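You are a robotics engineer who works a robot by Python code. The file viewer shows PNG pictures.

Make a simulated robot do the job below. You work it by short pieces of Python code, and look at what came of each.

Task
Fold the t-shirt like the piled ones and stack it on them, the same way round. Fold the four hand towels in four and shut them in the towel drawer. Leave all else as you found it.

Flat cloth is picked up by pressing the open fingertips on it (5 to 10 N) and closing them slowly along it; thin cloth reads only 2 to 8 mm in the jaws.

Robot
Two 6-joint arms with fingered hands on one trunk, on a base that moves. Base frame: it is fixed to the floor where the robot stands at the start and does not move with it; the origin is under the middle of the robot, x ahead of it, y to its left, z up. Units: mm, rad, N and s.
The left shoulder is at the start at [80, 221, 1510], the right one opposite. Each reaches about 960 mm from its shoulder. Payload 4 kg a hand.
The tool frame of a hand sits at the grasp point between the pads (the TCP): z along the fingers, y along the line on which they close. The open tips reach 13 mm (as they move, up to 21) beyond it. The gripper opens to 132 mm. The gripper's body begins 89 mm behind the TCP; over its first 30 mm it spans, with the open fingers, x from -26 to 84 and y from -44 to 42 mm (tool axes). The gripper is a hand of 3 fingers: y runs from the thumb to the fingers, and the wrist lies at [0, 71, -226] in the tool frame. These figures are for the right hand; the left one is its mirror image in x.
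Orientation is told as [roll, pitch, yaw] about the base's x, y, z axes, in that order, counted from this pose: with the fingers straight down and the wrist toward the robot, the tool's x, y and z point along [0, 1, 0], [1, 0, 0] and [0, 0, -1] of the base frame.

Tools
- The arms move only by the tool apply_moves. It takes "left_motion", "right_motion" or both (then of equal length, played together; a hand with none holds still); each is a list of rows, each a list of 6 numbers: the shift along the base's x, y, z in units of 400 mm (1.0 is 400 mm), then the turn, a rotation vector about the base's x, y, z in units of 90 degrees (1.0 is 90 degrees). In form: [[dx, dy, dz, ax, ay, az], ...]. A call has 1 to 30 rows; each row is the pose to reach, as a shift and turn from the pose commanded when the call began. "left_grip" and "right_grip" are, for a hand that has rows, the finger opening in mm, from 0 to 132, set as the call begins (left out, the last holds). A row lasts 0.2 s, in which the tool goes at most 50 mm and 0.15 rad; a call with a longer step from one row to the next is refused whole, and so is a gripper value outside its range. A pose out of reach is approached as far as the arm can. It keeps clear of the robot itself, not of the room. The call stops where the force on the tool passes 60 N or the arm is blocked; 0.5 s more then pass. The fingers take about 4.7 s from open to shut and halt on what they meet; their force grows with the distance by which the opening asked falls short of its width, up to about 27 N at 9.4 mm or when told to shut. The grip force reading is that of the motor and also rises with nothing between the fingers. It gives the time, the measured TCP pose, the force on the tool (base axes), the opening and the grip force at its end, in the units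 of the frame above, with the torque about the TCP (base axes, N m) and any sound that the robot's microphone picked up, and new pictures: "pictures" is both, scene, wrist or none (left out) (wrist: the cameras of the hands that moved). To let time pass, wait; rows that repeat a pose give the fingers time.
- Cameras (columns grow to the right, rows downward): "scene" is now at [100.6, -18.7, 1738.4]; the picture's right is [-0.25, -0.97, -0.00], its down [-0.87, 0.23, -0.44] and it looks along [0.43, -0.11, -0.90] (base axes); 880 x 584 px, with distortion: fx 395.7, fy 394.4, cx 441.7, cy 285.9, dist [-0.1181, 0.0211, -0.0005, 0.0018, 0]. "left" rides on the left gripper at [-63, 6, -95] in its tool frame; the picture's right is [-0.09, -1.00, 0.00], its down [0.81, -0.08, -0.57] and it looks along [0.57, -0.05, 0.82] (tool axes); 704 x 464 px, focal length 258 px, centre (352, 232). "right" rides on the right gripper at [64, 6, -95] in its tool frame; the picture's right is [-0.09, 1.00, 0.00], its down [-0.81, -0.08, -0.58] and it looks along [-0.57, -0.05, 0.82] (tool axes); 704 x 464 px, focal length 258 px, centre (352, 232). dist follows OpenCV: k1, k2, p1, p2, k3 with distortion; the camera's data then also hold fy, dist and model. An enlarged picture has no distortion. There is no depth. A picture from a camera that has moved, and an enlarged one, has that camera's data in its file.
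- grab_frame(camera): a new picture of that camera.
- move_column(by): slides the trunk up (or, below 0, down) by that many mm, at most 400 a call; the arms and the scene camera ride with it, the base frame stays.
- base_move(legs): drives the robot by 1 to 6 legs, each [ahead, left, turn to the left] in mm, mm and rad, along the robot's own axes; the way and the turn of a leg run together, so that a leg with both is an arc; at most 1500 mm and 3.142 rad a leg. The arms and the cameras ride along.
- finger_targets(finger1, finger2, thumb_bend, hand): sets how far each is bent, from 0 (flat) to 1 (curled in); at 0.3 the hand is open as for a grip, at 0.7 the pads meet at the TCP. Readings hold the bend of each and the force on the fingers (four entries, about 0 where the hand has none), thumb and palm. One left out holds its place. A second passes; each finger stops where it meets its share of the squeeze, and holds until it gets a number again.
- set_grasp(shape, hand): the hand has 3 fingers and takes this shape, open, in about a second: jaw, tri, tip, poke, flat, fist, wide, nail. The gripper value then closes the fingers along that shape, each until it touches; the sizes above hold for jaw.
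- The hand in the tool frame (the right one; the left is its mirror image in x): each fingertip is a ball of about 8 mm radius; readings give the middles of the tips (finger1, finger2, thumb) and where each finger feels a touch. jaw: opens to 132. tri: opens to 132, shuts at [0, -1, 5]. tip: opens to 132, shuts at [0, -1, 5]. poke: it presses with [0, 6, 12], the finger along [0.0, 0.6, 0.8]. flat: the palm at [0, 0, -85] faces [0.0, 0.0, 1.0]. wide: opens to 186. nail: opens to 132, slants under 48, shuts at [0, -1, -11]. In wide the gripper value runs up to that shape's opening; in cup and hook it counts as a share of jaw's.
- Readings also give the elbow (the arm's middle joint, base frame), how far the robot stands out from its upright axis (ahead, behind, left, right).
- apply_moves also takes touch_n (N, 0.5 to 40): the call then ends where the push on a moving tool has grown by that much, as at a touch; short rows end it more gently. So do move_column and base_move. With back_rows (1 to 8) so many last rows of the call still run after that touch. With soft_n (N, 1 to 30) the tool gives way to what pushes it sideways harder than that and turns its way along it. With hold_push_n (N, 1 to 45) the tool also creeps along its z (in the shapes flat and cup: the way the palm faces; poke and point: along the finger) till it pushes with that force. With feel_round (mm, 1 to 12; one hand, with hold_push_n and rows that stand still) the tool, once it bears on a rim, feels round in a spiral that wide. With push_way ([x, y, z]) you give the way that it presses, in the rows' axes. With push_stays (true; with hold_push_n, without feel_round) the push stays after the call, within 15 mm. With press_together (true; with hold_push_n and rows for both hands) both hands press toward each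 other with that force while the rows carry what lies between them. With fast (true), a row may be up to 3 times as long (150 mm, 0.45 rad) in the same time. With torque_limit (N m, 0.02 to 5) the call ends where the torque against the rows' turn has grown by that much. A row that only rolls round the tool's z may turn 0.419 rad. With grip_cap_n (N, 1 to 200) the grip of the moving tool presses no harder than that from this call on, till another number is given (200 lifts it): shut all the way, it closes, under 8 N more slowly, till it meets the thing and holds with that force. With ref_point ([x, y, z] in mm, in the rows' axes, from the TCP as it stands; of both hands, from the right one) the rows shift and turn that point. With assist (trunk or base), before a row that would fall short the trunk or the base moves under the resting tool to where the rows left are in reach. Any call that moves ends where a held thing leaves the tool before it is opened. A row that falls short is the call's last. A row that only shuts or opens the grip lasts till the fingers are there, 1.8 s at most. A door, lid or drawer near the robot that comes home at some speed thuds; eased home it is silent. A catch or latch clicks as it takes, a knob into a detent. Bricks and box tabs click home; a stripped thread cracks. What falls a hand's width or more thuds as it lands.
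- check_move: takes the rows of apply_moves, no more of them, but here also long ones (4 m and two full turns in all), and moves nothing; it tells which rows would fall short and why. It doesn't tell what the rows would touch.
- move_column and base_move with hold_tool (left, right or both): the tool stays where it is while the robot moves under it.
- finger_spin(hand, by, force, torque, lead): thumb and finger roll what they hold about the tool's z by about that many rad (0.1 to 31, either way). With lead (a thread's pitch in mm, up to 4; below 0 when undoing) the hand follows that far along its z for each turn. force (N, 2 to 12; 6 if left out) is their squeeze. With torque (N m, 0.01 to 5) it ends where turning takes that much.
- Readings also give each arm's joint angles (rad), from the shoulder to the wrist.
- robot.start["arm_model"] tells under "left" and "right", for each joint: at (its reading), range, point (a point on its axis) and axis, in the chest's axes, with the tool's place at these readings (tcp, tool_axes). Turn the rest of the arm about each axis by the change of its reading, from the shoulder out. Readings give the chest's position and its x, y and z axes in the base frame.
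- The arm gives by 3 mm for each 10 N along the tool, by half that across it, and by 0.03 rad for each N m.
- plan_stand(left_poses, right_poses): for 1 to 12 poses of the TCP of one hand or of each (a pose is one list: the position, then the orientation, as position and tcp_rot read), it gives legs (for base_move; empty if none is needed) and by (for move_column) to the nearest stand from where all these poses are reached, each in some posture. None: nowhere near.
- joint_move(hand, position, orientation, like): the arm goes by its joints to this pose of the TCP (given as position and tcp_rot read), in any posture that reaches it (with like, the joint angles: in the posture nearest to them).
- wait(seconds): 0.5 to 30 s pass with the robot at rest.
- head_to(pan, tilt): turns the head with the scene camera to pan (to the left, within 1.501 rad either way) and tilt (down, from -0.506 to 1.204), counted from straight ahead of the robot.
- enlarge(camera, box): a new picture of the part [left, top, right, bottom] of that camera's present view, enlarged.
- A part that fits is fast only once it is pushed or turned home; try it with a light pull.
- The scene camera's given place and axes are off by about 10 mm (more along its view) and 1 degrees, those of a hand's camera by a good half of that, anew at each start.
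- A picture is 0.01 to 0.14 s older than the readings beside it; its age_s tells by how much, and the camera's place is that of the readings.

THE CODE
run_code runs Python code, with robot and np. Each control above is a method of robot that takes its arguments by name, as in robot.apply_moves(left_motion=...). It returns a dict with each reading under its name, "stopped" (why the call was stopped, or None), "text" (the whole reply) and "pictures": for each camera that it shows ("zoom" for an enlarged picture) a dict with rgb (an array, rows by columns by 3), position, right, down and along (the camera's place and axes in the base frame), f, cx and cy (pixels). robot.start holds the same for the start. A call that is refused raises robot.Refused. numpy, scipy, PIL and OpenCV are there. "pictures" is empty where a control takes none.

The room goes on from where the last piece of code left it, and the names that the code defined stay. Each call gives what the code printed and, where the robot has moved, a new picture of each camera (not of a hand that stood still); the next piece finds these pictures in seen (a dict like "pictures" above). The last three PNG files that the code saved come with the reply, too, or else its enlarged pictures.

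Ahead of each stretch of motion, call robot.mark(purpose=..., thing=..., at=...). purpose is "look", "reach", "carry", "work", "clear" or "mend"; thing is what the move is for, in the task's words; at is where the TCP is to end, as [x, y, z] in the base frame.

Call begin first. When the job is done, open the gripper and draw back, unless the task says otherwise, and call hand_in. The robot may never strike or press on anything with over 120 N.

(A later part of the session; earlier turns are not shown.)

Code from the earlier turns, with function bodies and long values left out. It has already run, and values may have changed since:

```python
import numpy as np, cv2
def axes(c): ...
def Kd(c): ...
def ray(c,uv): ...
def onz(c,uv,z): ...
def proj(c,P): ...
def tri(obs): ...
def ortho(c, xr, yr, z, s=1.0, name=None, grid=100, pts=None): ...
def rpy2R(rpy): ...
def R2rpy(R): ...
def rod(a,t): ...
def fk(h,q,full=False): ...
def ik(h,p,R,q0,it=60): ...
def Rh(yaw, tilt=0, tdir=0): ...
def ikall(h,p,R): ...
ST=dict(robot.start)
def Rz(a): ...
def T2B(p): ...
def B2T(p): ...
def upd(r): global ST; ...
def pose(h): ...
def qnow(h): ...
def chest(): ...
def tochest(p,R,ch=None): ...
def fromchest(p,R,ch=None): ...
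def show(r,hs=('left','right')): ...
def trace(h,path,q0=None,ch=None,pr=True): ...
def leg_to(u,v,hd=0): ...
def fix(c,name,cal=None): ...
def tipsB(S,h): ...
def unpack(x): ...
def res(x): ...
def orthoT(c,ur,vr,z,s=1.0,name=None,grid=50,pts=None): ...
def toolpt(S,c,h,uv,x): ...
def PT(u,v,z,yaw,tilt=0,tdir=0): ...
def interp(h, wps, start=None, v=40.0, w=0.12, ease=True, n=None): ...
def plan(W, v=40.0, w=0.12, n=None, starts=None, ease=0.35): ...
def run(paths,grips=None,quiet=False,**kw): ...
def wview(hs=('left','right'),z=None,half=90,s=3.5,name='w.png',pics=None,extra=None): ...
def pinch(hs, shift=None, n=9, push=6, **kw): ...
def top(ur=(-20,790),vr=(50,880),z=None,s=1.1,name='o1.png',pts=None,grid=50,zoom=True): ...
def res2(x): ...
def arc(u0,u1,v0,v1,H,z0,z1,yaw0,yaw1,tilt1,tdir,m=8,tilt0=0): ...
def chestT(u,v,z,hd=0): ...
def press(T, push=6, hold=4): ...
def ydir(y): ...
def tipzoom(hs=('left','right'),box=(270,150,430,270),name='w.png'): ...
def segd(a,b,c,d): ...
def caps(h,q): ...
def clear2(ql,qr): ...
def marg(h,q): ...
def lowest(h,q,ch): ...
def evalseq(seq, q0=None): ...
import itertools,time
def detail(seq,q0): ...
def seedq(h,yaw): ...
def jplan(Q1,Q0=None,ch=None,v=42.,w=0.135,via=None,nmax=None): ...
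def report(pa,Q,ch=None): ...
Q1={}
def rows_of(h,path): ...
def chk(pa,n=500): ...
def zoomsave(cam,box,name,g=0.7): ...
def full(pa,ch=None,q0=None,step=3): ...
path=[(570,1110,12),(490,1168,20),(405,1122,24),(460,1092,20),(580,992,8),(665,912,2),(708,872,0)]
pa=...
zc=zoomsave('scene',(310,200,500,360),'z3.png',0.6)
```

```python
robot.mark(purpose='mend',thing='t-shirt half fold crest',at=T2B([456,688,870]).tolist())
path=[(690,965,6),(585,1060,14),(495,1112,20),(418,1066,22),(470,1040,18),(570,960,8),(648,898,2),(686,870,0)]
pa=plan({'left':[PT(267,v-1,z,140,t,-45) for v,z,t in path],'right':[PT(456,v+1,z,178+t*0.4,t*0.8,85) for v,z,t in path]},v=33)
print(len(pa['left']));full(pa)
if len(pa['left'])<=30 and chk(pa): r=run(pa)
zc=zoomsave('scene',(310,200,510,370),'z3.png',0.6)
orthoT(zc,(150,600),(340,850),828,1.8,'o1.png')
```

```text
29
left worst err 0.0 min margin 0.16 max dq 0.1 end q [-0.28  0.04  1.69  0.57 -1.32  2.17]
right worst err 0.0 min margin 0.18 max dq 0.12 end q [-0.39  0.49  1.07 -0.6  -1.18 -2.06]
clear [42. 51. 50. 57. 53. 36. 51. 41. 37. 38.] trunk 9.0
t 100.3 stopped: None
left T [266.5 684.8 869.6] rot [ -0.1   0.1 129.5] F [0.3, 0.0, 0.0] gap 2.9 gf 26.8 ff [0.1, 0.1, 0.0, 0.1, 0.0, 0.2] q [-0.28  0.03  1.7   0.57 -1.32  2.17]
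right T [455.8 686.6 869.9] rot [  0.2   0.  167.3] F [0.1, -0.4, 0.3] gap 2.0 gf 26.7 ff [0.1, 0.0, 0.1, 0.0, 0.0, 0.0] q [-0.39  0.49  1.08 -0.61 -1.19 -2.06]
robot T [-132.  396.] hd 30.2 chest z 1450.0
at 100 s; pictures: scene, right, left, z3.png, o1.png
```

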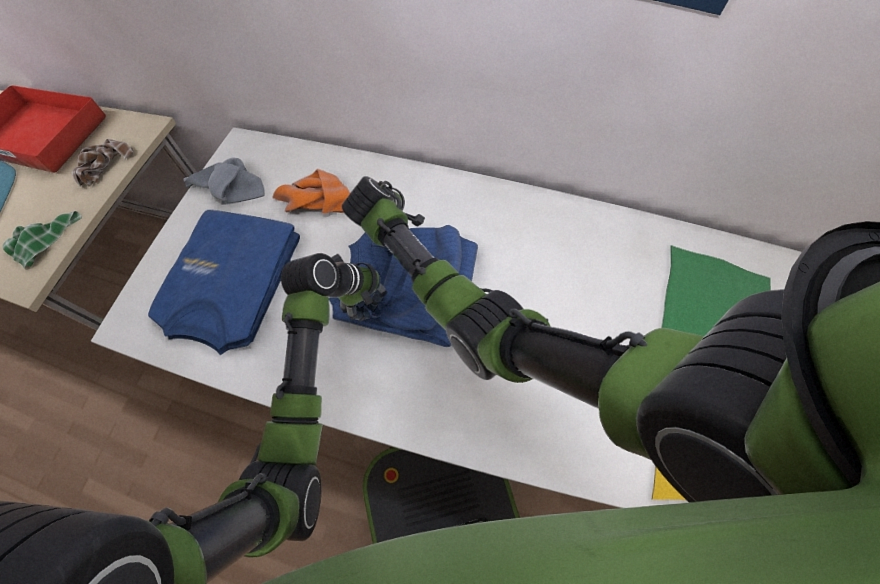

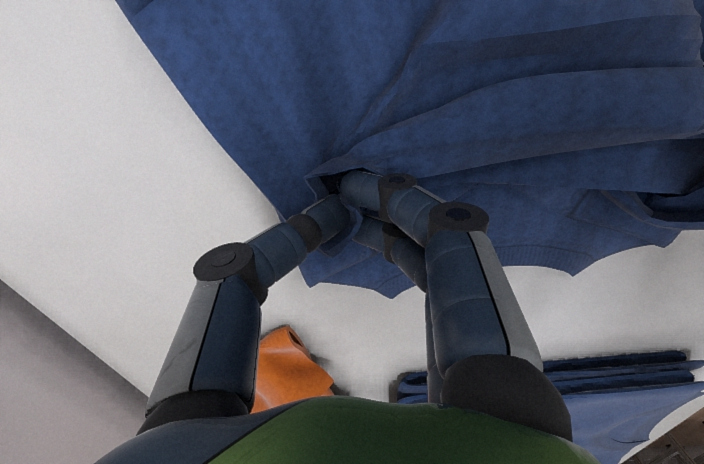

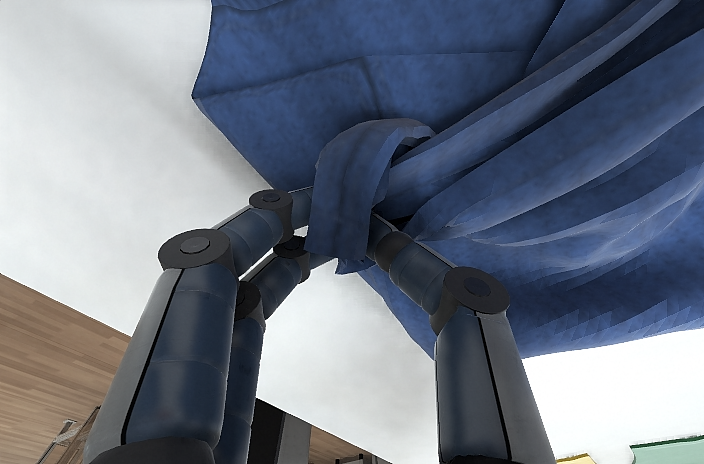

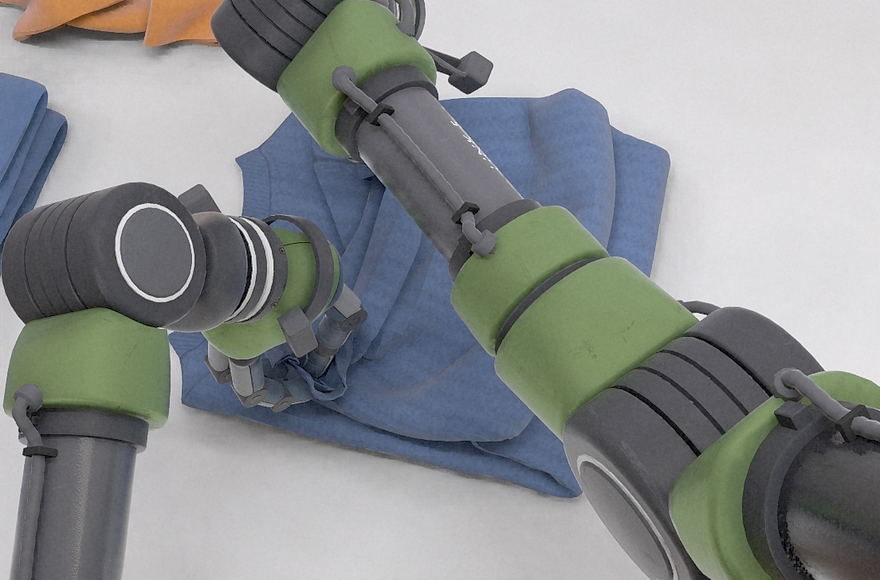

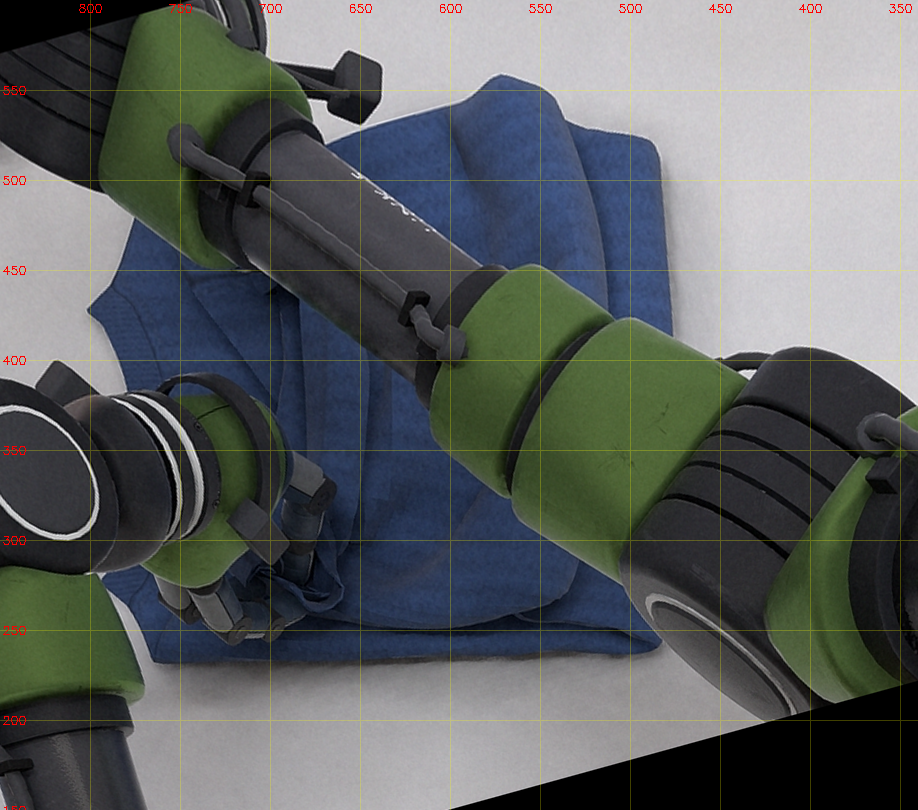

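```python
def hem(v,z,t): return {'left':PT(269,v-1,z,140,t,-25),'right':PT(458,v+1,z,178+t*0.3,t*0.8,70)}
def hplan(path,f,**k): 
    P_=[f(*p) for p in path];return plan({h:[p[h] for p in P_] for h in P_[0]},**k)
path=[(620,1000,8),(555,1140,20),(530,1232,28),(470,1175,26),(420,1120,26)]
pa=hplan(path,hem,v=36);print(len(pa['left']));full(pa,step=2);print(chk(pa))
```

```text
19
left worst err 0.0 min margin 0.08 max dq 0.09 end q [-0.93  0.06  2.29  0.21 -1.23  2.85]
right worst err 0.0 min margin 0.19 max dq 0.12 end q [ 0.25  0.1   2.35  0.09 -1.55 -2.8 ]
clear [39. 36. 35. 41. 49. 49. 52. 44. 37. 32.] trunk 5.0
True
at 102 s; pictures: scene
```

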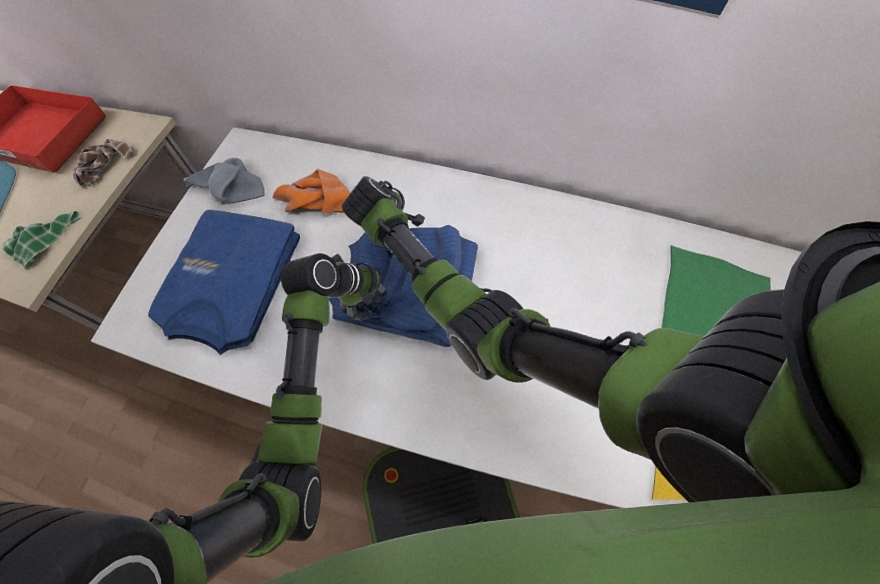

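```python
robot.mark(purpose='mend',thing='t-shirt half fold crest',at=T2B([458,520,1225]).tolist())
pa=hplan([(620,1000,8),(555,1140,20),(520,1225,28)],hem,v=34)
r=run(pa)
zc=zoomsave('scene',(290,130,560,400),'z3.png',0.6)
```

```text
t 106.4 stopped: None
left T [ 269.8  518.2 1224.8] rot [ -7.9  27.  127.3] F [1.3, 0.6, -1.4] gap 3.0 gf 27.0 ff [0.0, 0.0, 0.1, 0.0, 0.0, 0.1] q [-0.62  0.24  2.49  0.48 -1.6   2.8 ]
right T [ 459.5  520.1 1224.6] rot [-20.3   9.4 173.9] F [-0.3, 0.1, -0.5] gap 1.9 gf 26.4 ff [0.0, 0.1, 0.0, 0.0, 0.0, 0.0] q [-0.01  0.42  2.31 -0.09 -1.81 -2.65]
robot T [-132.  396.] hd 30.2 chest z 1450.0
at 106 s; pictures: scene, right, left, z3.png
```

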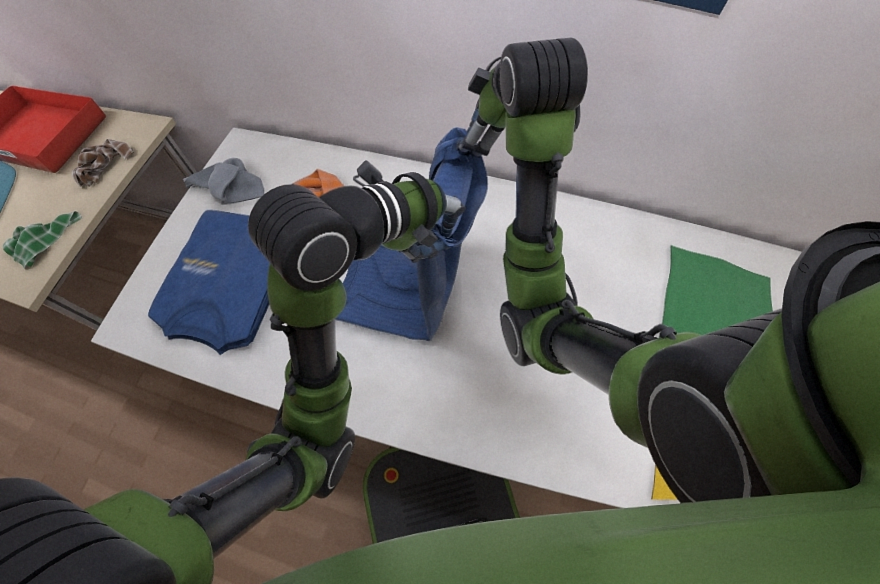

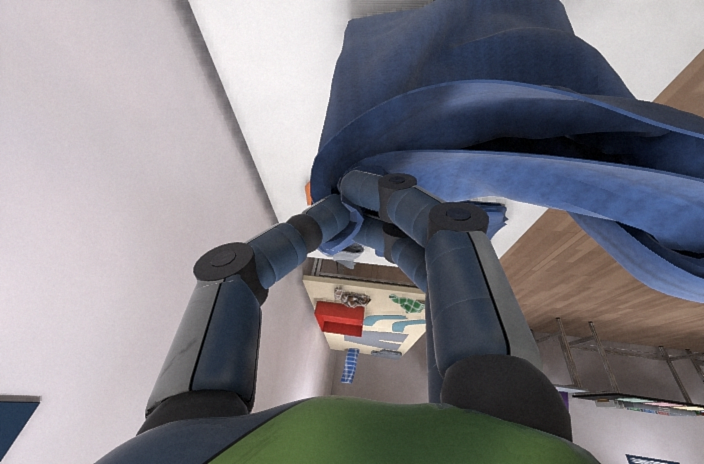

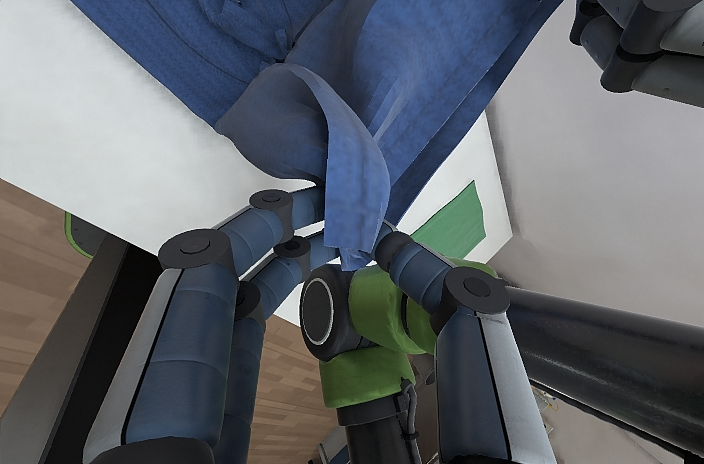

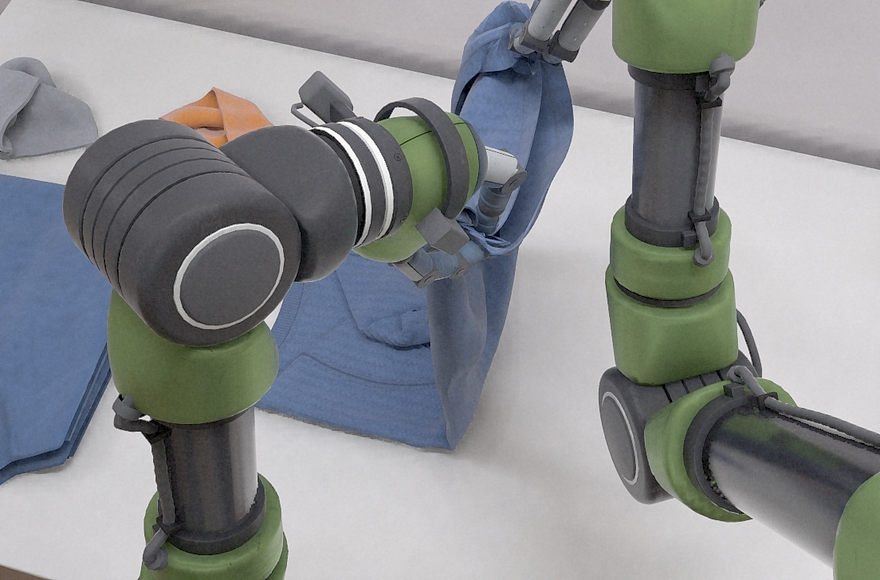

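```python
print(B2T(onz(zc,[(452,450)],822)))
robot.mark(purpose='work',thing='fold the t-shirt in half',at=T2B([458,712,872]).tolist())
pa=hplan([(465,1178,26),(418,1128,26),(455,1118,22),(510,1092,16),(585,1022,9),(660,938,3),(712,872,0)],hem,v=28)
print(len(pa['left']));full(pa)
if len(pa['left'])<=30 and chk(pa): r=run(pa)
zc=zoomsave('scene',(310,200,510,370),'z3.png',0.6)
orthoT(zc,(150,600),(340,850),828,1.8,'o1.png')
```

```text
[[243.312 532.797 822.   ]]
23
left worst err 0.2 min margin 0.1 max dq 0.08 end q [-0.21  0.07  1.67  0.59 -1.36  2.12]
right worst err 0.0 min margin 0.2 max dq 0.11 end q [-0.42  0.58  0.93 -0.62 -1.15 -2.01]
clear [49. 38. 30. 36. 33. 31. 35. 40.] trunk 5.0
t 112.8 stopped: None
left T [268.7 711.9 872.1] rot [ -0.2   0.  129.2] F [-0.4, 0.2, 0.4] gap 3.0 gf 26.9 ff [0.0, 0.0, 0.0, 0.0, 0.0, 0.0] q [-0.22  0.06  1.68  0.59 -1.36  2.12]
right T [457.  714.4 872. ] rot [ -0.2   0.4 167.6] F [-0.2, -0.4, 0.0] gap 1.9 gf 27.1 ff [0.0, 0.0, 0.0, 0.0, 0.1, 0.1] q [-0.42  0.56  0.96 -0.63 -1.16 -2.01]
robot T [-132.  396.] hd 30.2 chest z 1450.0
at 113 s; pictures: scene, right, left, z3.png, o1.png
```

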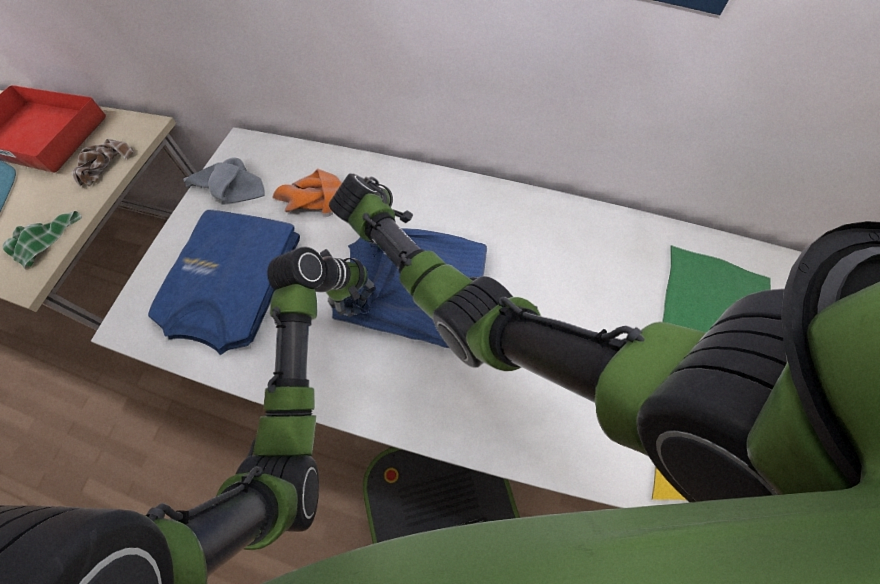

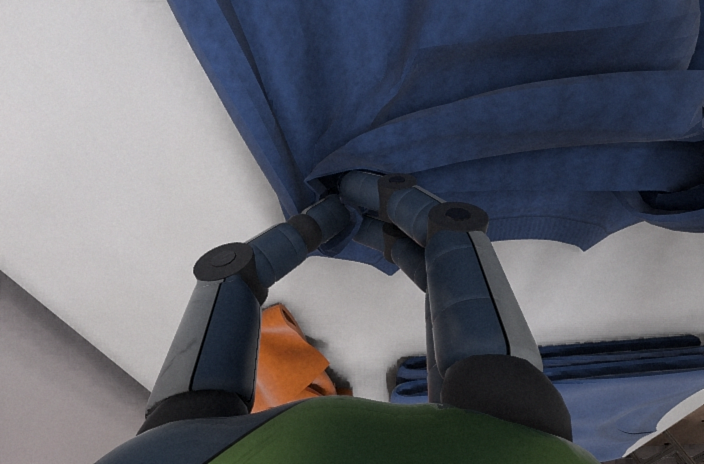

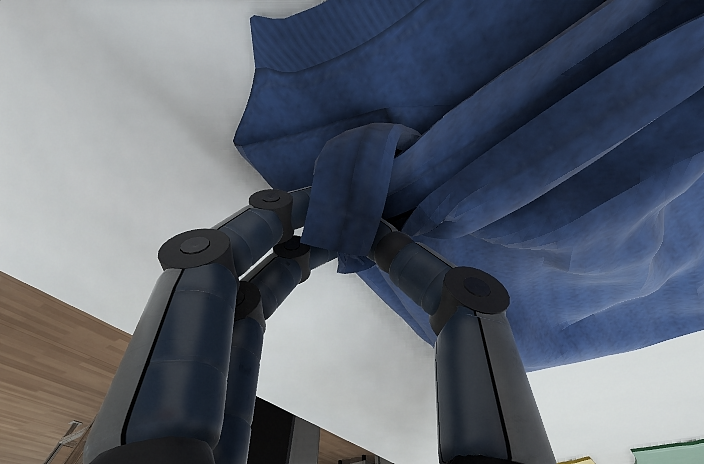

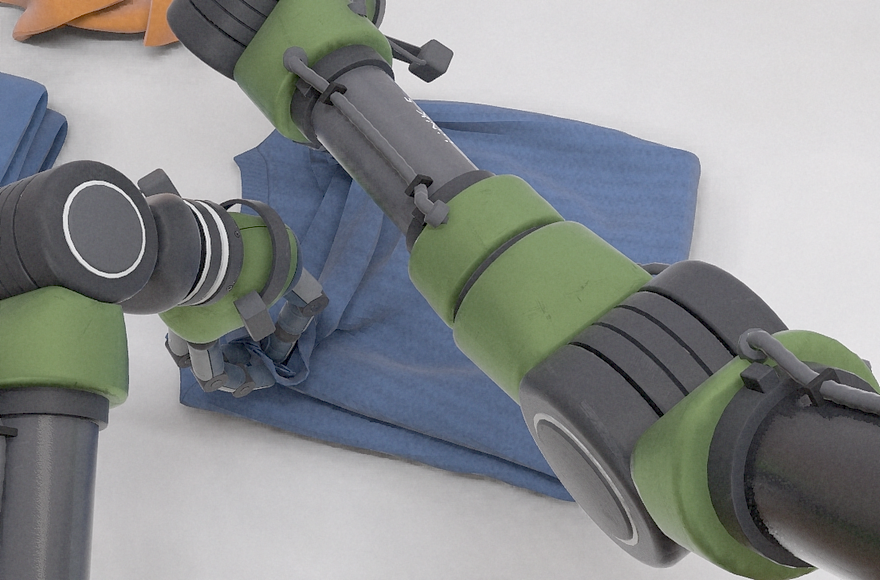

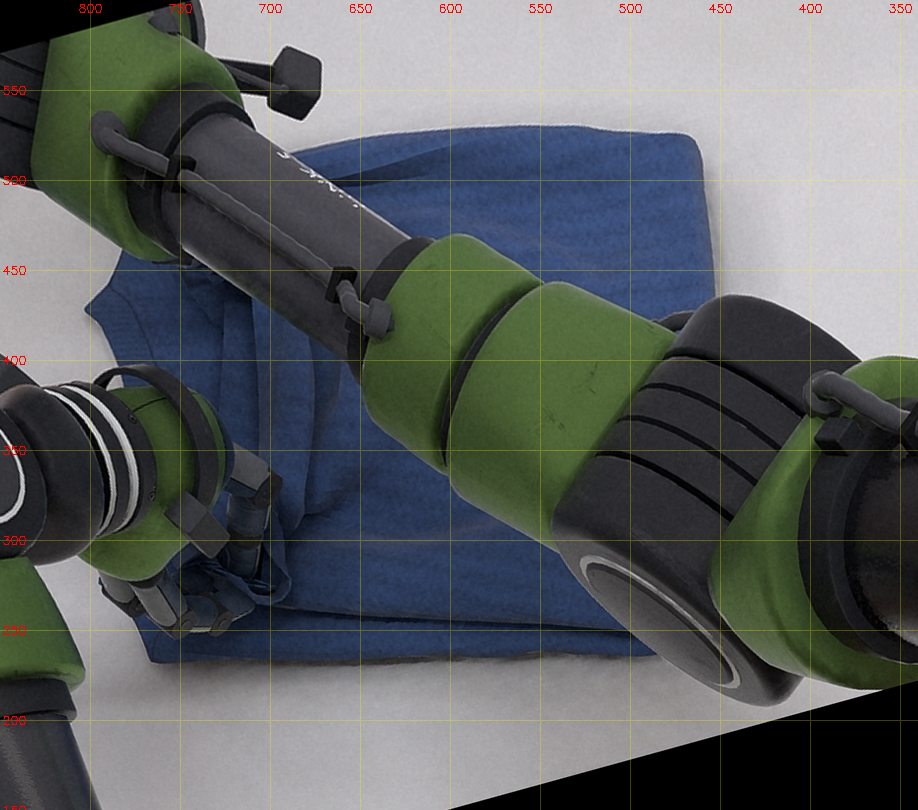

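```python
robot.mark(purpose='clear',thing='t-shirt hem',at=T2B([470,700,990]).tolist())
r=run({h:[pose(h)]*5 for h in('left','right')},{'left':40,'right':40},quiet=True)
pa=plan({'left':[PT(262,722,915,138),PT(170,760,1000,110,10,0)],'right':[PT(460,722,915,178,3,60),PT(520,520,1000,140,10,30)]},v=40)
full(pa)
if chk(pa): r=run(pa)
c=top(ur=(150,600),vr=(380,850),s=1.8,z=830)
```

```text
left worst err 0.0 min margin 0.0 max dq 0.08 end q [ 0.08 -0.03  2.14  0.87 -2.    1.68]
right worst err 0.0 min margin 0.37 max dq 0.1 end q [-0.13  0.33  1.68 -0.7  -1.63 -1.91]
clear [ 40.  71. 176.] trunk 32.0
t 117.1 stopped: None
left T [ 170.5  759.4 1000.2] rot [-9.3  3.4 99.3] F [0.1, 0.9, -0.9] gap 41.2 gf 0.0 ff [0.0, 0.0, 0.1, 0.1, 0.1, 0.0] q [ 0.08 -0.03  2.15  0.87 -2.    1.69]
right T [520.5 520.  999.9] rot [ -9.3   3.  129. ] F [-0.3, 0.2, 0.1] gap 39.6 gf 0.0 ff [0.0, 0.0, 0.1, 0.0, 0.0, 0.0] q [-0.13  0.33  1.68 -0.7  -1.64 -1.91]
robot T [-132.  396.] hd 30.2 chest z 1450.0
at 117 s; pictures: scene, right, left, o1.png
```

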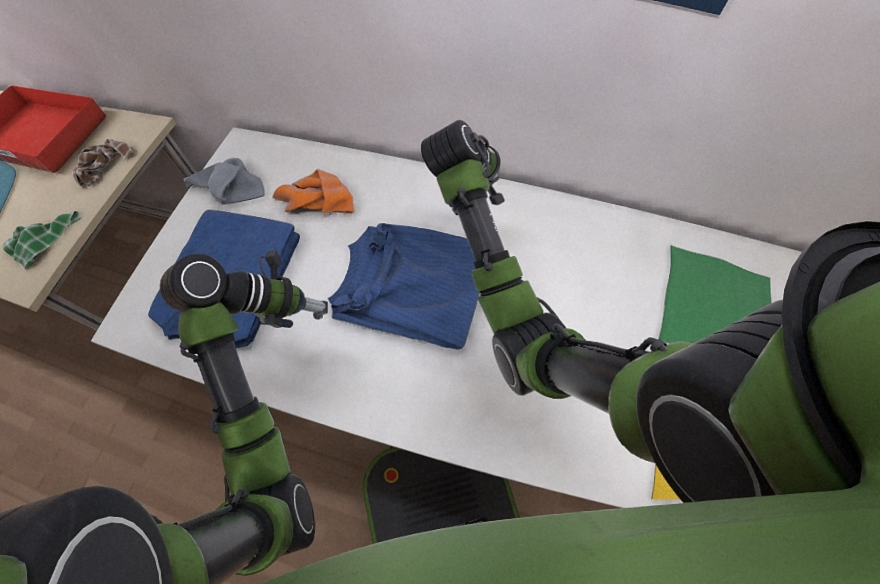

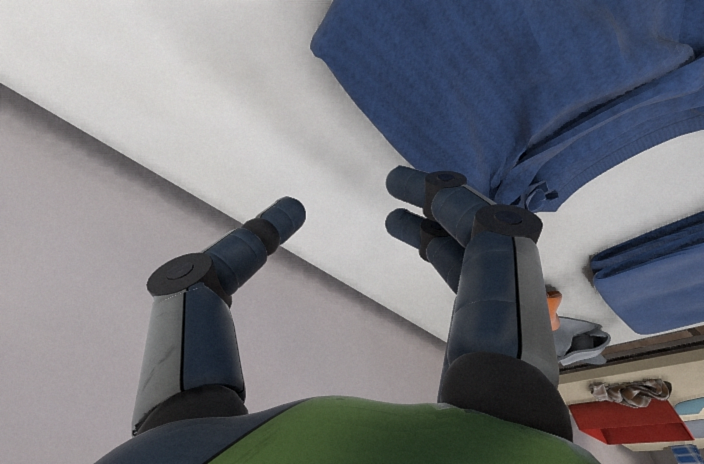

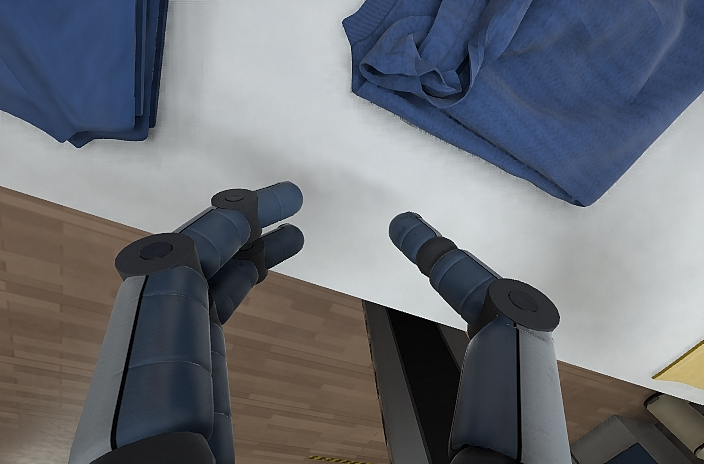

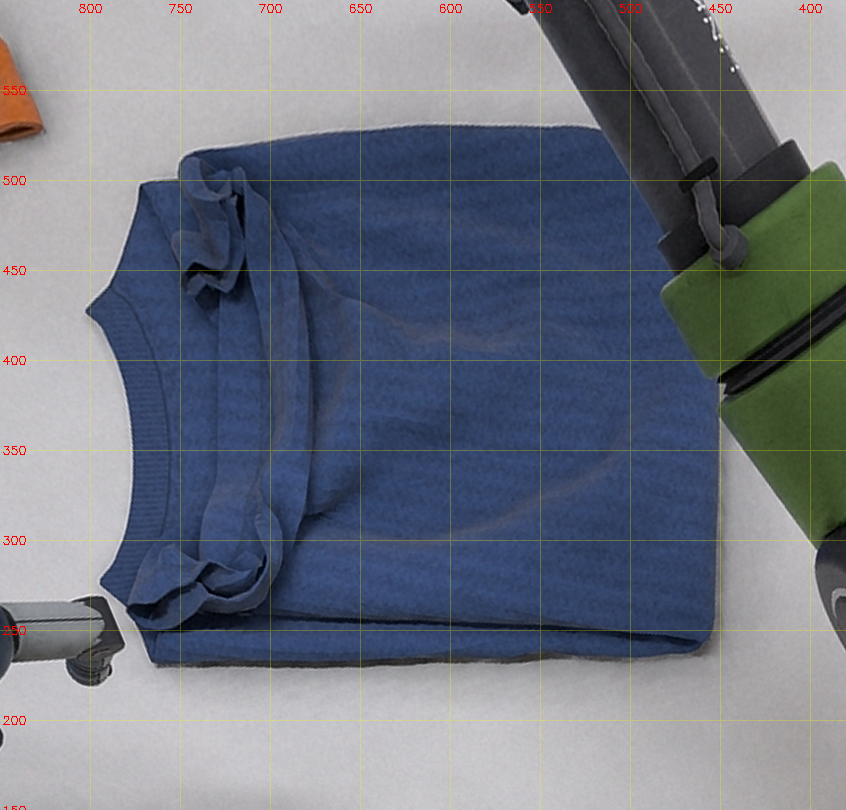

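```python
pa=plan({'left':[PT(270,690,900,106),PT(292,676,868,106)],'right':[PT(475,660,900,85),PT(464,676,868,78)]},v=38)
q=full(pa);print(chk(pa))
st={h:pa[h][-1] for h in pa}
pb=plan({'left':[PT(292,676,840,106),PT(276,731,840,106)],'right':[PT(464,676,840,78),PT(476,732,840,78)]},v=10,starts=st)
q=full(pb,q0=q)
```

```text
left worst err 0.2 min margin 0.01 max dq 0.09 end q [-0.28  0.21  1.48  0.7  -1.64  1.67]
right worst err 31.8 min margin 0.02 max dq 0.32 end q [-0.33  1.02  0.11 -0.31 -1.75 -0.46]
clear [243. 179. 114.  26.] trunk 35.0
right hand would fall short: row 10, 11 (row 10: the arm is stretched; short by 12.0 mm and 0.052 rad; no clear posture reaches the last pose from here; it does with the base 318.0 mm ahead and 318.0 to the left; it does with the tool turned by [0.489, -0.209, 0.0] rad about the base axes; with assist the robot looks for a place from which the rows are in reach)
left fingertips at the last pose, as now bent (base frame): [[1017.0, 639.0, 863.0], [993.0, 637.0, 863.0], [1010.0, 581.0, 864.0]]
rig
False
left worst err 0.1 min margin 0.35 max dq 0.03 end q [-0.15  0.22  1.39  0.7  -1.66  1.52]
right worst err 87.3 min margin 0.08 max dq 0.01 end q [-0.37  1.02  0.11 -0.26 -1.75 -0.41]
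clear [-3. -2.  6. 23.] trunk 74.0
at 117 s; pictures: scene
```

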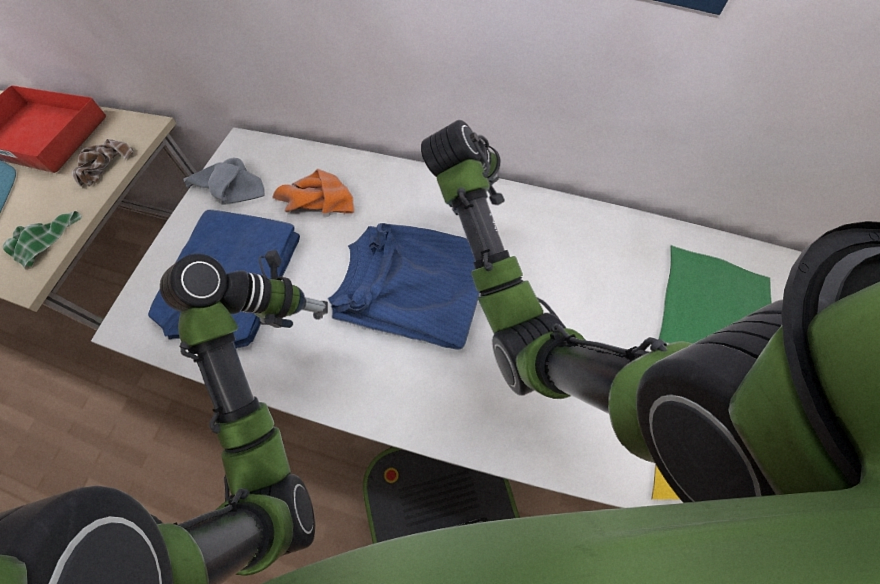

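```python
def spread(h,stay,g1=125,push=4,n=None):
    # stay='fingers' or 'thumb': that side keeps its place while the hand opens
    g0=ST[h+'_finger_gap'];p,R=pose(h);y=R[:,1]*[1,1,0];y/=np.linalg.norm(y)
    d=y*(g1-g0)/2*(-1 if stay=='fingers' else 1);m=int(round((g1-g0)/28/0.2))
    rows=[list(np.r_[d*min(1,(i+1)/m)/400,0,0,0]) for i in range(m+1)]
    r=upd(robot.apply_moves(**{h+'_motion':rows,h+'_grip':g1},hold_push_n=push));show(r,[h]);return r
robot.mark(purpose='work',thing='smooth the t-shirt hem, far corner',at=T2B([470,728,840]).tolist())
pa=plan({'right':[PT(440,670,905,196),PT(424,692,866,212)]},v=38)
q=full(pa)
pb=plan({'right':[PT(424,692,840,212),PT(472,722,840,212)]},v=10,starts={'right':pa['right'][-1]});q2=full(pb,q0=q)
print(clear2(qnow('left'),q['right']))
if chk(pa):
    r=run(pa,{'right':14})
    r=press({'right':(424,692,852,212)},push=4,hold=5)
    r=spread('right','fingers')
```

```text
right worst err 0.0 min margin 0.29 max dq 0.08 end q [-0.38  0.37  1.25 -0.27 -0.97 -2.71]
right worst err 0.2 min margin 0.3 max dq 0.07 end q [-0.35  0.57  0.85 -0.29 -0.77 -2.68]
(np.float64(131.32722918243917), np.float64(30.471756737662616))
t 120.3 stopped: None
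right T [423.6 692.2 866.2] rot [  -0.3    0.1 -159. ] F [0.2, -0.2, 0.1] gap 13.4 gf 0.0 ff [0.0, 0.1, 0.1, 0.1, 0.1, 0.0] q [-0.39  0.36  1.27 -0.27 -0.97 -2.7 ]
robot T [-132.  396.] hd 30.2 chest z 1450.0
t 122.1 stopped: None
right T [424.2 691.4 845.2] rot [   0.    -1.2 -158.5] F [0.3, -0.2, 1.8] gap 13.9 gf 0.0 ff [0.0, 0.0, 0.0, 0.0, 0.1, 0.0] q [-0.38  0.38  1.18 -0.27 -0.93 -2.7 ]
robot T [-132.  396.] hd 30.2 chest z 1450.0
t 126.6 stopped: None
right T [470.6 721.1 840.1] rot [   0.1   -1.6 -158.5] F [-1.7, -0.5, 4.0] gap 115.2 gf 1.3 ff [0.0, 0.0, 0.0, 0.0, 0.0, 0.0] q [-0.35  0.58  0.85 -0.27 -0.8  -2.7 ]
robot T [-132.  396.] hd 30.2 chest z 1450.0
at 127 s; pictures: scene, right
```

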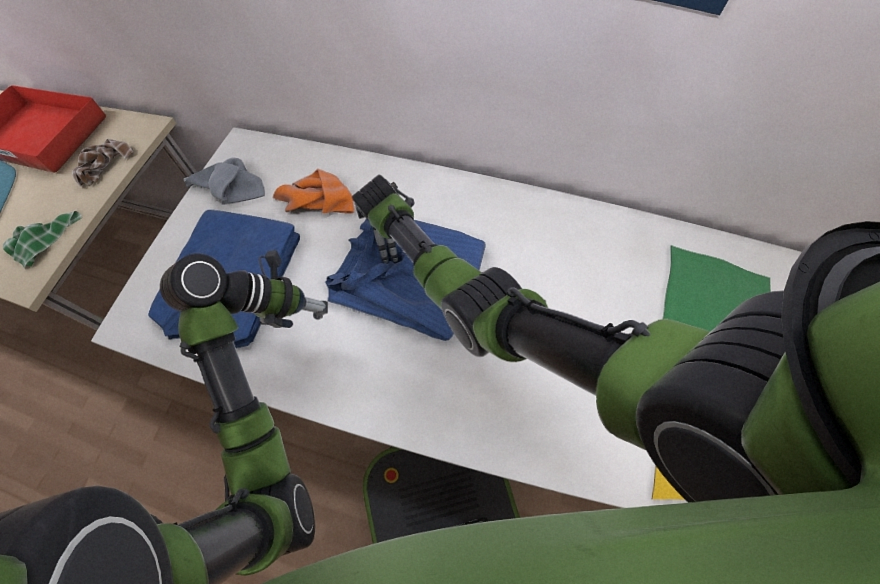

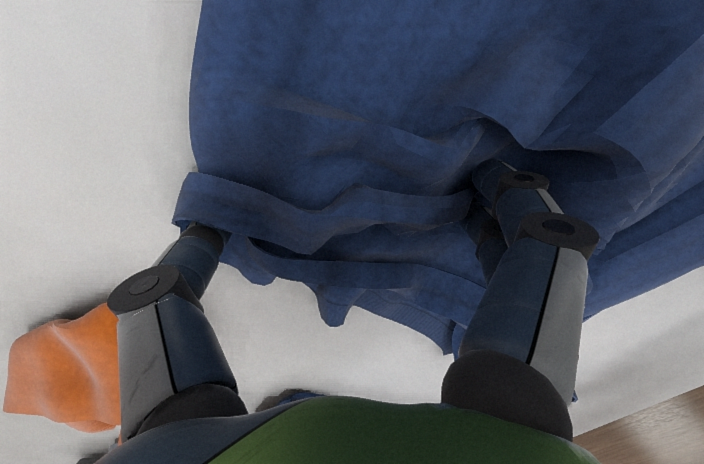

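```python
c=top(ur=(180,620),vr=(400,880),s=1.8,z=830)
za=zoomsave('right',(140,100,520,370),'z1.png',0.6)
zb=zoomsave('left',(300,0,704,240),'z2.png',0.6)
```

```text
at 127 s; pictures: o1.png, z1.png, z2.png
```

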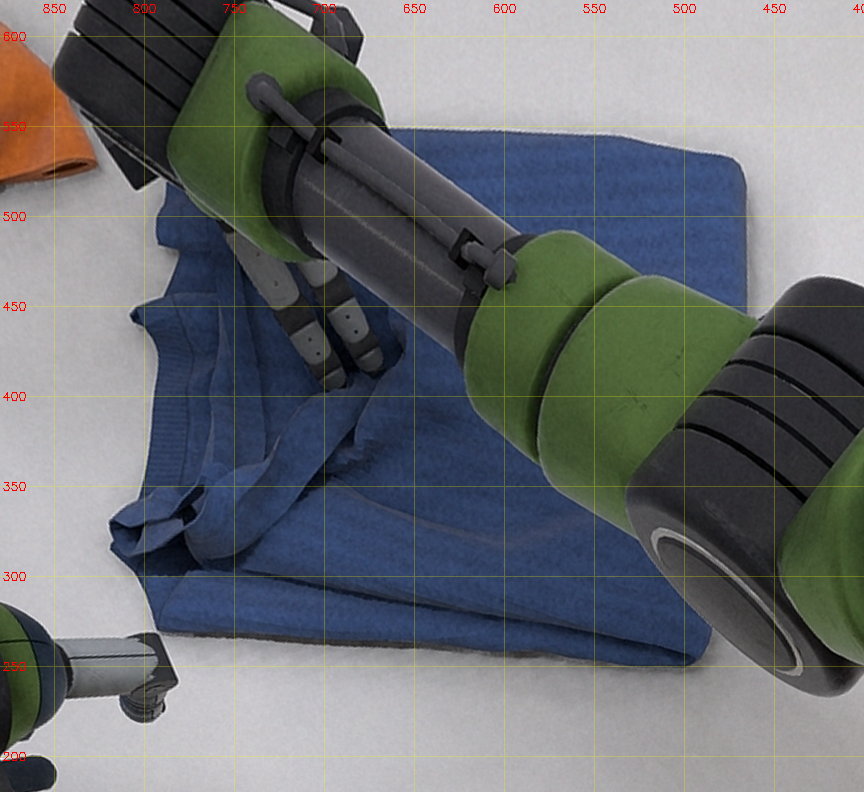

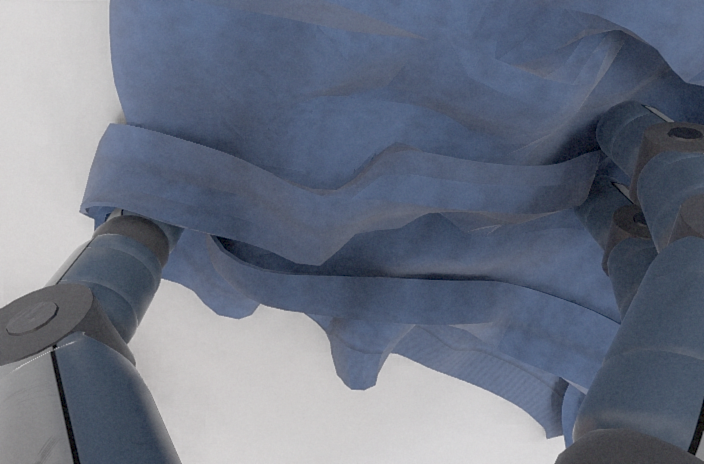

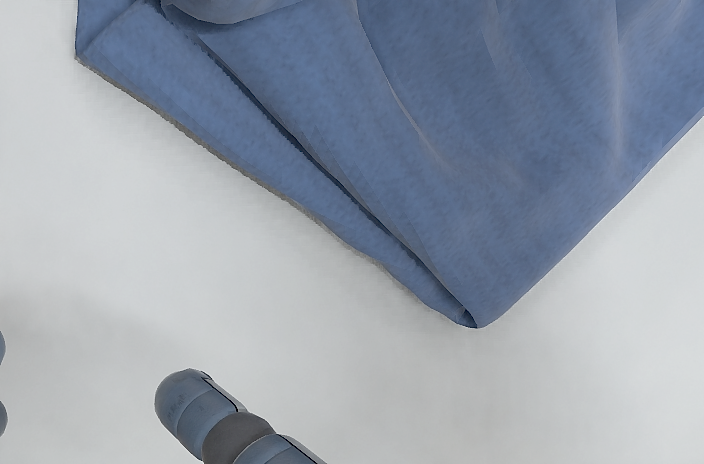

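```python
robot.mark(purpose='clear',thing='t-shirt hem',at=T2B([560,520,1000]).tolist())
pa=plan({'right':[PT(474,723,865,212),PT(492,732,915,210,5,30),PT(560,520,1000,160,15,20)]},v=32)
q=full(pa)
if chk(pa): r=run(pa,{'right':125})
c=top(ur=(180,620),vr=(400,880),s=1.8,z=830)
```

```text
right worst err 0.0 min margin 0.29 max dq 0.11 end q [-0.08  0.31  1.67 -0.64 -1.31 -2.17]
t 129.6 stopped: None
right T [560.2 519.6 998.5] rot [-10.   11.7 148.2] F [-0.5, 0.5, 0.3] gap 125.1 gf 0.1 ff [0.1, 0.0, 0.1, 0.0, 0.0, 0.1] q [-0.09  0.3   1.68 -0.64 -1.31 -2.16]
robot T [-132.  396.] hd 30.2 chest z 1450.0
at 130 s; pictures: scene, right, o1.png
```

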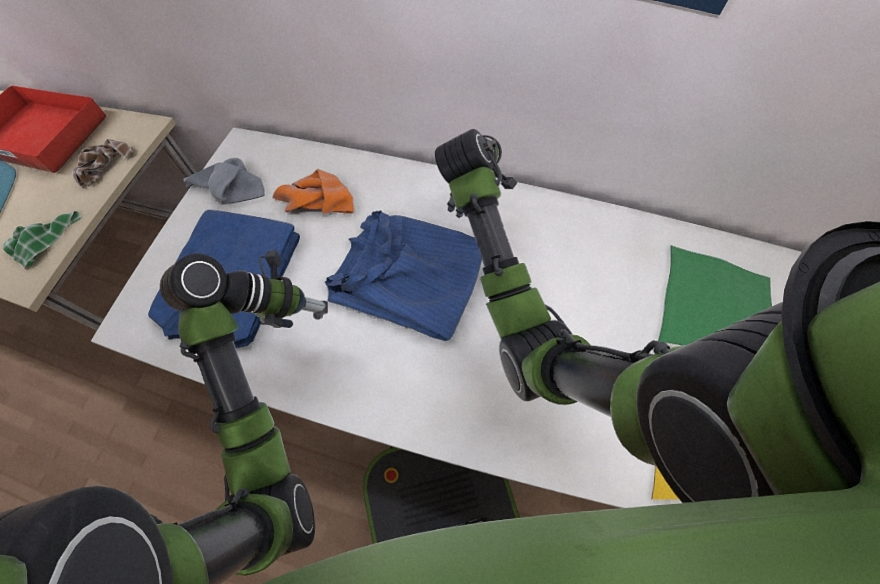

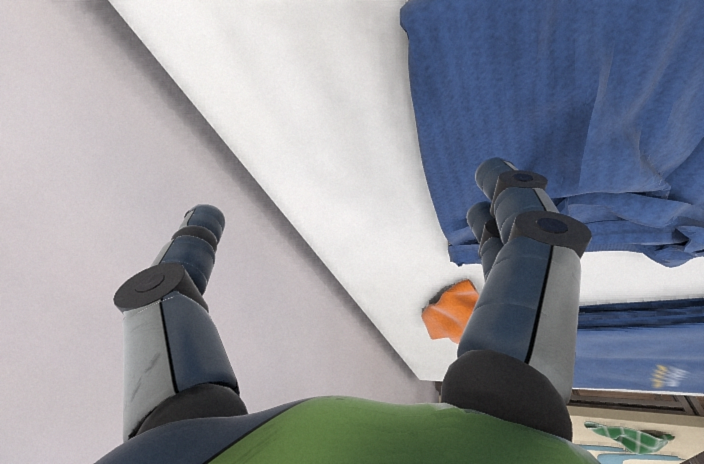

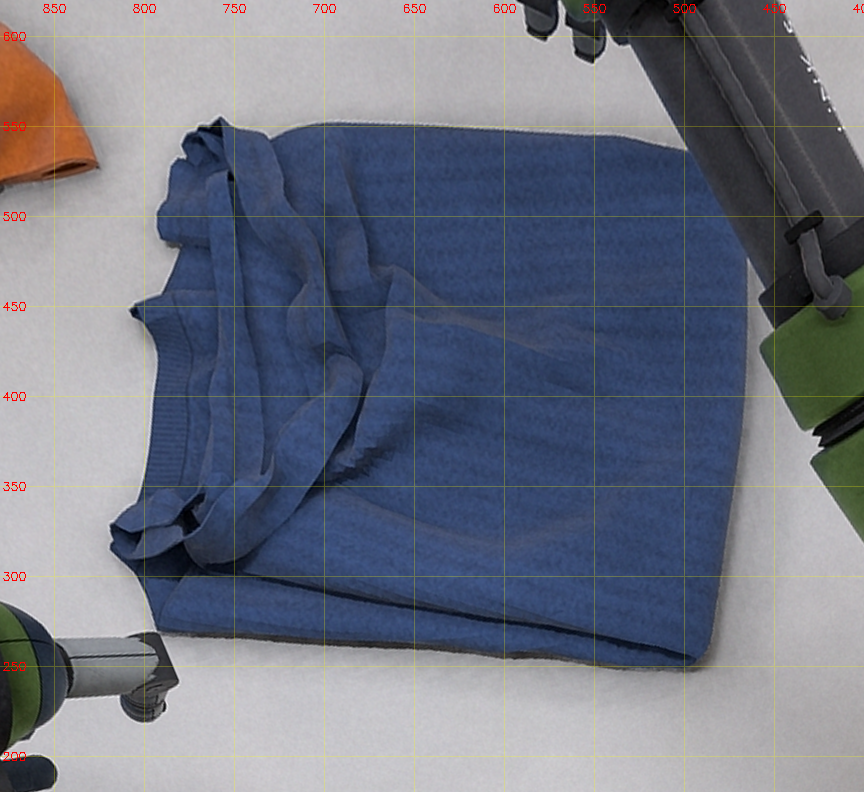

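```python
resu=[]
for hd,ru,rv,cz in itertools.product((15,30,45),(-120,-160),(150,220,290),(1400,1480)):
  for yl,yr in((-85,-72),(-100,-90)):
    c1=chestT(ru,rv,cz,hd)
    seq=[(c1,{'left':PT(285,v+16,z,yl),'right':PT(503,v,z,yr)}) for v,z in((480,838),(495,838),(520,900))]
    o_,q=evalseq(seq,{'left':seedq('left',yl),'right':seedq('right',yr)});resu.append(((hd,ru,rv,cz,yl,yr),o_[:,0].max(),*o_[:,1:].min(0)))
resu.sort(key=lambda x:-min(x[2]*200,x[3],x[4]+40)+x[1])
for x in resu[:10]:print(x[0],np.round(x[1:],2))
print('laying')
for ru,rv,hd in((-200,990,0),(-280,1060,0),(-240,1040,-10)):
  for cz in (1588,1500):
    c1=chestT(ru,rv,cz,hd);print(ru,rv,hd,cz)
    seq=[(c1,{'left':PT(u,1170,z,-160,t,180),'right':PT(u,950,z,-140,t,180)}) for u,z,t in((70,1250,15),(140,1200,15),(280,1060,15),(425,890,15))]
    detail(seq,{'left':seedq('left',-160),'right':seedq('right',-140)})
```

```text
(45, -120, 150, 1480, -100, -90) [  0.12   0.38  76.38  67.66 957.92]
(45, -120, 150, 1400, -100, -90) [  0.08   0.44  72.05  62.28 957.92]
(45, -160, 150, 1400, -100, -90) [  0.1    0.48  62.01  87.49 957.92]
(30, -120, 150, 1400, -100, -90) [  0.07   0.31  77.67  51.32 957.92]
(45, -120, 150, 1400, -85, -72) [  0.07   0.3   64.26  72.97 957.92]
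(30, -120, 220, 1400, -100, -90) [  0.07   0.29  57.92  37.99 957.92]
(45, -160, 150, 1400, -85, -72) [  0.17   0.35  55.66 100.46 957.92]
(45, -120, 220, 1480, -100, -90) [  0.12   0.53  51.26  46.91 957.92]
(45, -120, 220, 1400, -100, -90) [  0.06   0.35  51.08  42.62 957.92]
(30, -120, 220, 1480, -100, -90) [  0.07   0.25  66.61  39.28 957.92]
laying
-200 990 0 1588
 l e67 [-0.34 -0.15  2.57 -0.43 -2.01 -2.81] r e60 [-0.6  -0.02  2.57  0.21 -2.01  3.  ] [85.  8.]
 l e5 [-0.25 -0.09  2.48 -0.35 -2.01 -2.79] r e24 [-0.46 -0.01  2.38  0.26 -1.9   3.  ] [116.  14.]
 l e0 [-0.16  0.08  1.83 -0.28 -1.54 -2.7 ] r e0 [-0.32  0.15  1.73  0.31 -1.46  2.85] [116.  50.]
 l e0 [-0.12  0.65  0.44 -0.39 -0.76 -2.46] r e26 [-0.24  0.82  0.13  0.56 -0.63  2.35] [119. 208.]
-200 990 0 1500
 l e204 [-0.37  0.32  2.57 -0.7  -2.01 -3.  ] r e178 [-0.64  0.37  2.57  0.17 -2.01  3.  ] [25. 73.]
 l e119 [-0.27  0.2   2.57 -0.48 -2.01 -2.98] r e83 [-0.48  0.23  2.48  0.28 -2.01  3.  ] [98. 62.]
 l e0 [-0.16  0.16  2.   -0.29 -1.79 -2.78] r e0 [-0.32  0.22  1.9   0.31 -1.7   2.93] [116.  70.]
 l e0 [-0.12  0.48  1.02 -0.3  -1.14 -2.63] r e0 [-0.24  0.58  0.85  0.4  -1.07  2.61] [116. 162.]
-280 1060 0 1588
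 l e77 [-0.48  0.13  2.45 -0.5  -2.01 -2.73] r e38 [-0.23  0.08  2.48  0.41 -2.01  3.  ] [108.  42.]
 l e3 [-0.38  0.15  2.2  -0.4  -2.01 -2.67] r e0 [-0.18  0.12  2.22  0.39 -1.93  2.9 ] [116.  52.]
 l e0 [-0.28  0.32  1.5  -0.32 -1.5  -2.58] r e0 [-0.13  0.31  1.5   0.39 -1.47  2.66] [116. 103.]
 l e73 [-0.21  0.92  0.03 -0.39 -0.64 -2.37] r e77 [-0.1   0.92  0.03  0.5  -0.66  2.3 ] [138. 254.]
-280 1060 0 1500
 l e197 [-0.51  0.5   2.55 -0.81 -2.01 -3.  ] r e176 [-0.24  0.44  2.57  0.51 -2.01  3.  ] [ 99. 123.]
 l e86 [-0.39  0.35  2.29 -0.48 -2.01 -2.82] r e60 [-0.18  0.32  2.31  0.45 -2.01  3.  ] [106.  99.]
 l e0 [-0.28  0.39  1.67 -0.33 -1.72 -2.65] r e0 [-0.13  0.38  1.68  0.39 -1.69  2.75] [116. 120.]
 l e25 [-0.21  1.    0.07 -0.41 -0.77 -2.36] r e27 [-0.1   0.99  0.08  0.53 -0.8   2.3 ] [122. 268.]
-240 1040 -10 1588
 l e76 [-0.31 -0.09  2.57 -0.51 -2.01 -2.74] r e35 [-0.5   0.09  2.46  0.35 -2.01  3.  ] [88. 14.]
 l e13 [-0.19 -0.06  2.44 -0.4  -2.01 -2.7 ] r e0 [-0.44  0.13  2.2   0.35 -1.91  2.96] [115.  20.]
 l e0 [-0.07  0.1   1.8  -0.31 -1.56 -2.63] r e0 [-0.37  0.33  1.49  0.37 -1.44  2.72] [116.  60.]
 l e1 [-0.    0.78  0.19 -0.48 -0.67 -2.31] r e79 [-0.32  0.92  0.03  0.48 -0.64  2.36] [125. 240.]
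-240 1040 -10 1500
 l e210 [-0.35  0.38  2.57 -0.86 -2.01 -3.  ] r e173 [-0.52  0.45  2.56  0.41 -2.01  3.  ] [ 40. 108.]
 l e129 [-0.21  0.23  2.57 -0.56 -2.01 -2.93] r e53 [-0.44  0.33  2.29  0.4  -2.01  3.  ] [111.  86.]
 l e0 [-0.07  0.18  1.97 -0.32 -1.8  -2.71] r e0 [-0.37  0.39  1.66  0.36 -1.66  2.8 ] [116.  82.]
 l e0 [-0.01  0.51  0.98 -0.32 -1.14 -2.56] r e29 [-0.32  1.    0.06  0.51 -0.77  2.35] [118. 180.]
at 130 s; pictures: none, as the robot has not moved
```

```python
c1=chestT(-125,230,1450,30)
for h,P_,y in(('left',PT(285,492,915,-88),-88),('right',PT(503,478,915,-75),-75)):
    Q1[h],e=ik(h,*tochest(*P_,c1),seedq(h,y),100);print(h,e,Q1[h])
pa,Q=jplan(Q1,w=0.2);print(len(pa['left']));report(pa,Q);print(chk(pa))
```

```text
left 0.0004925192142717384 [-0.61   0.215  1.605 -0.723 -1.84  -1.644]
right 0.0016392316325519907 [-0.091  0.558  1.085  0.659 -1.406  1.893]
25
0 [[174.0, 763.0, 999.0], [558.0, 530.0, 998.0]] [271.  32.] 1019
3 [[217.0, 781.0, 986.0], [564.0, 599.0, 996.0]] [249.  37.] 1020
6 [[260.0, 784.0, 979.0], [580.0, 648.0, 1008.0]] [217.  42.] 1022
9 [[297.0, 769.0, 972.0], [603.0, 670.0, 1017.0]] [188.  46.] 1023
12 [[321.0, 740.0, 962.0], [622.0, 669.0, 1009.0]] [172.  48.] 1026
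15 [[329.0, 707.0, 946.0], [623.0, 656.0, 982.0]] [157.  50.] 1028
18 [[320.0, 680.0, 928.0], [598.0, 644.0, 947.0]] [122.  49.] 1029
21 [[299.0, 666.0, 915.0], [547.0, 643.0, 919.0]] [79. 48.] 1028
24 [[280.0, 664.0, 914.0], [499.0, 651.0, 914.0]] [46. 46.] 1027
24 [[280.0, 664.0, 914.0], [499.0, 651.0, 914.0]] [46. 46.] 1027
True
at 130 s; pictures: scene
```

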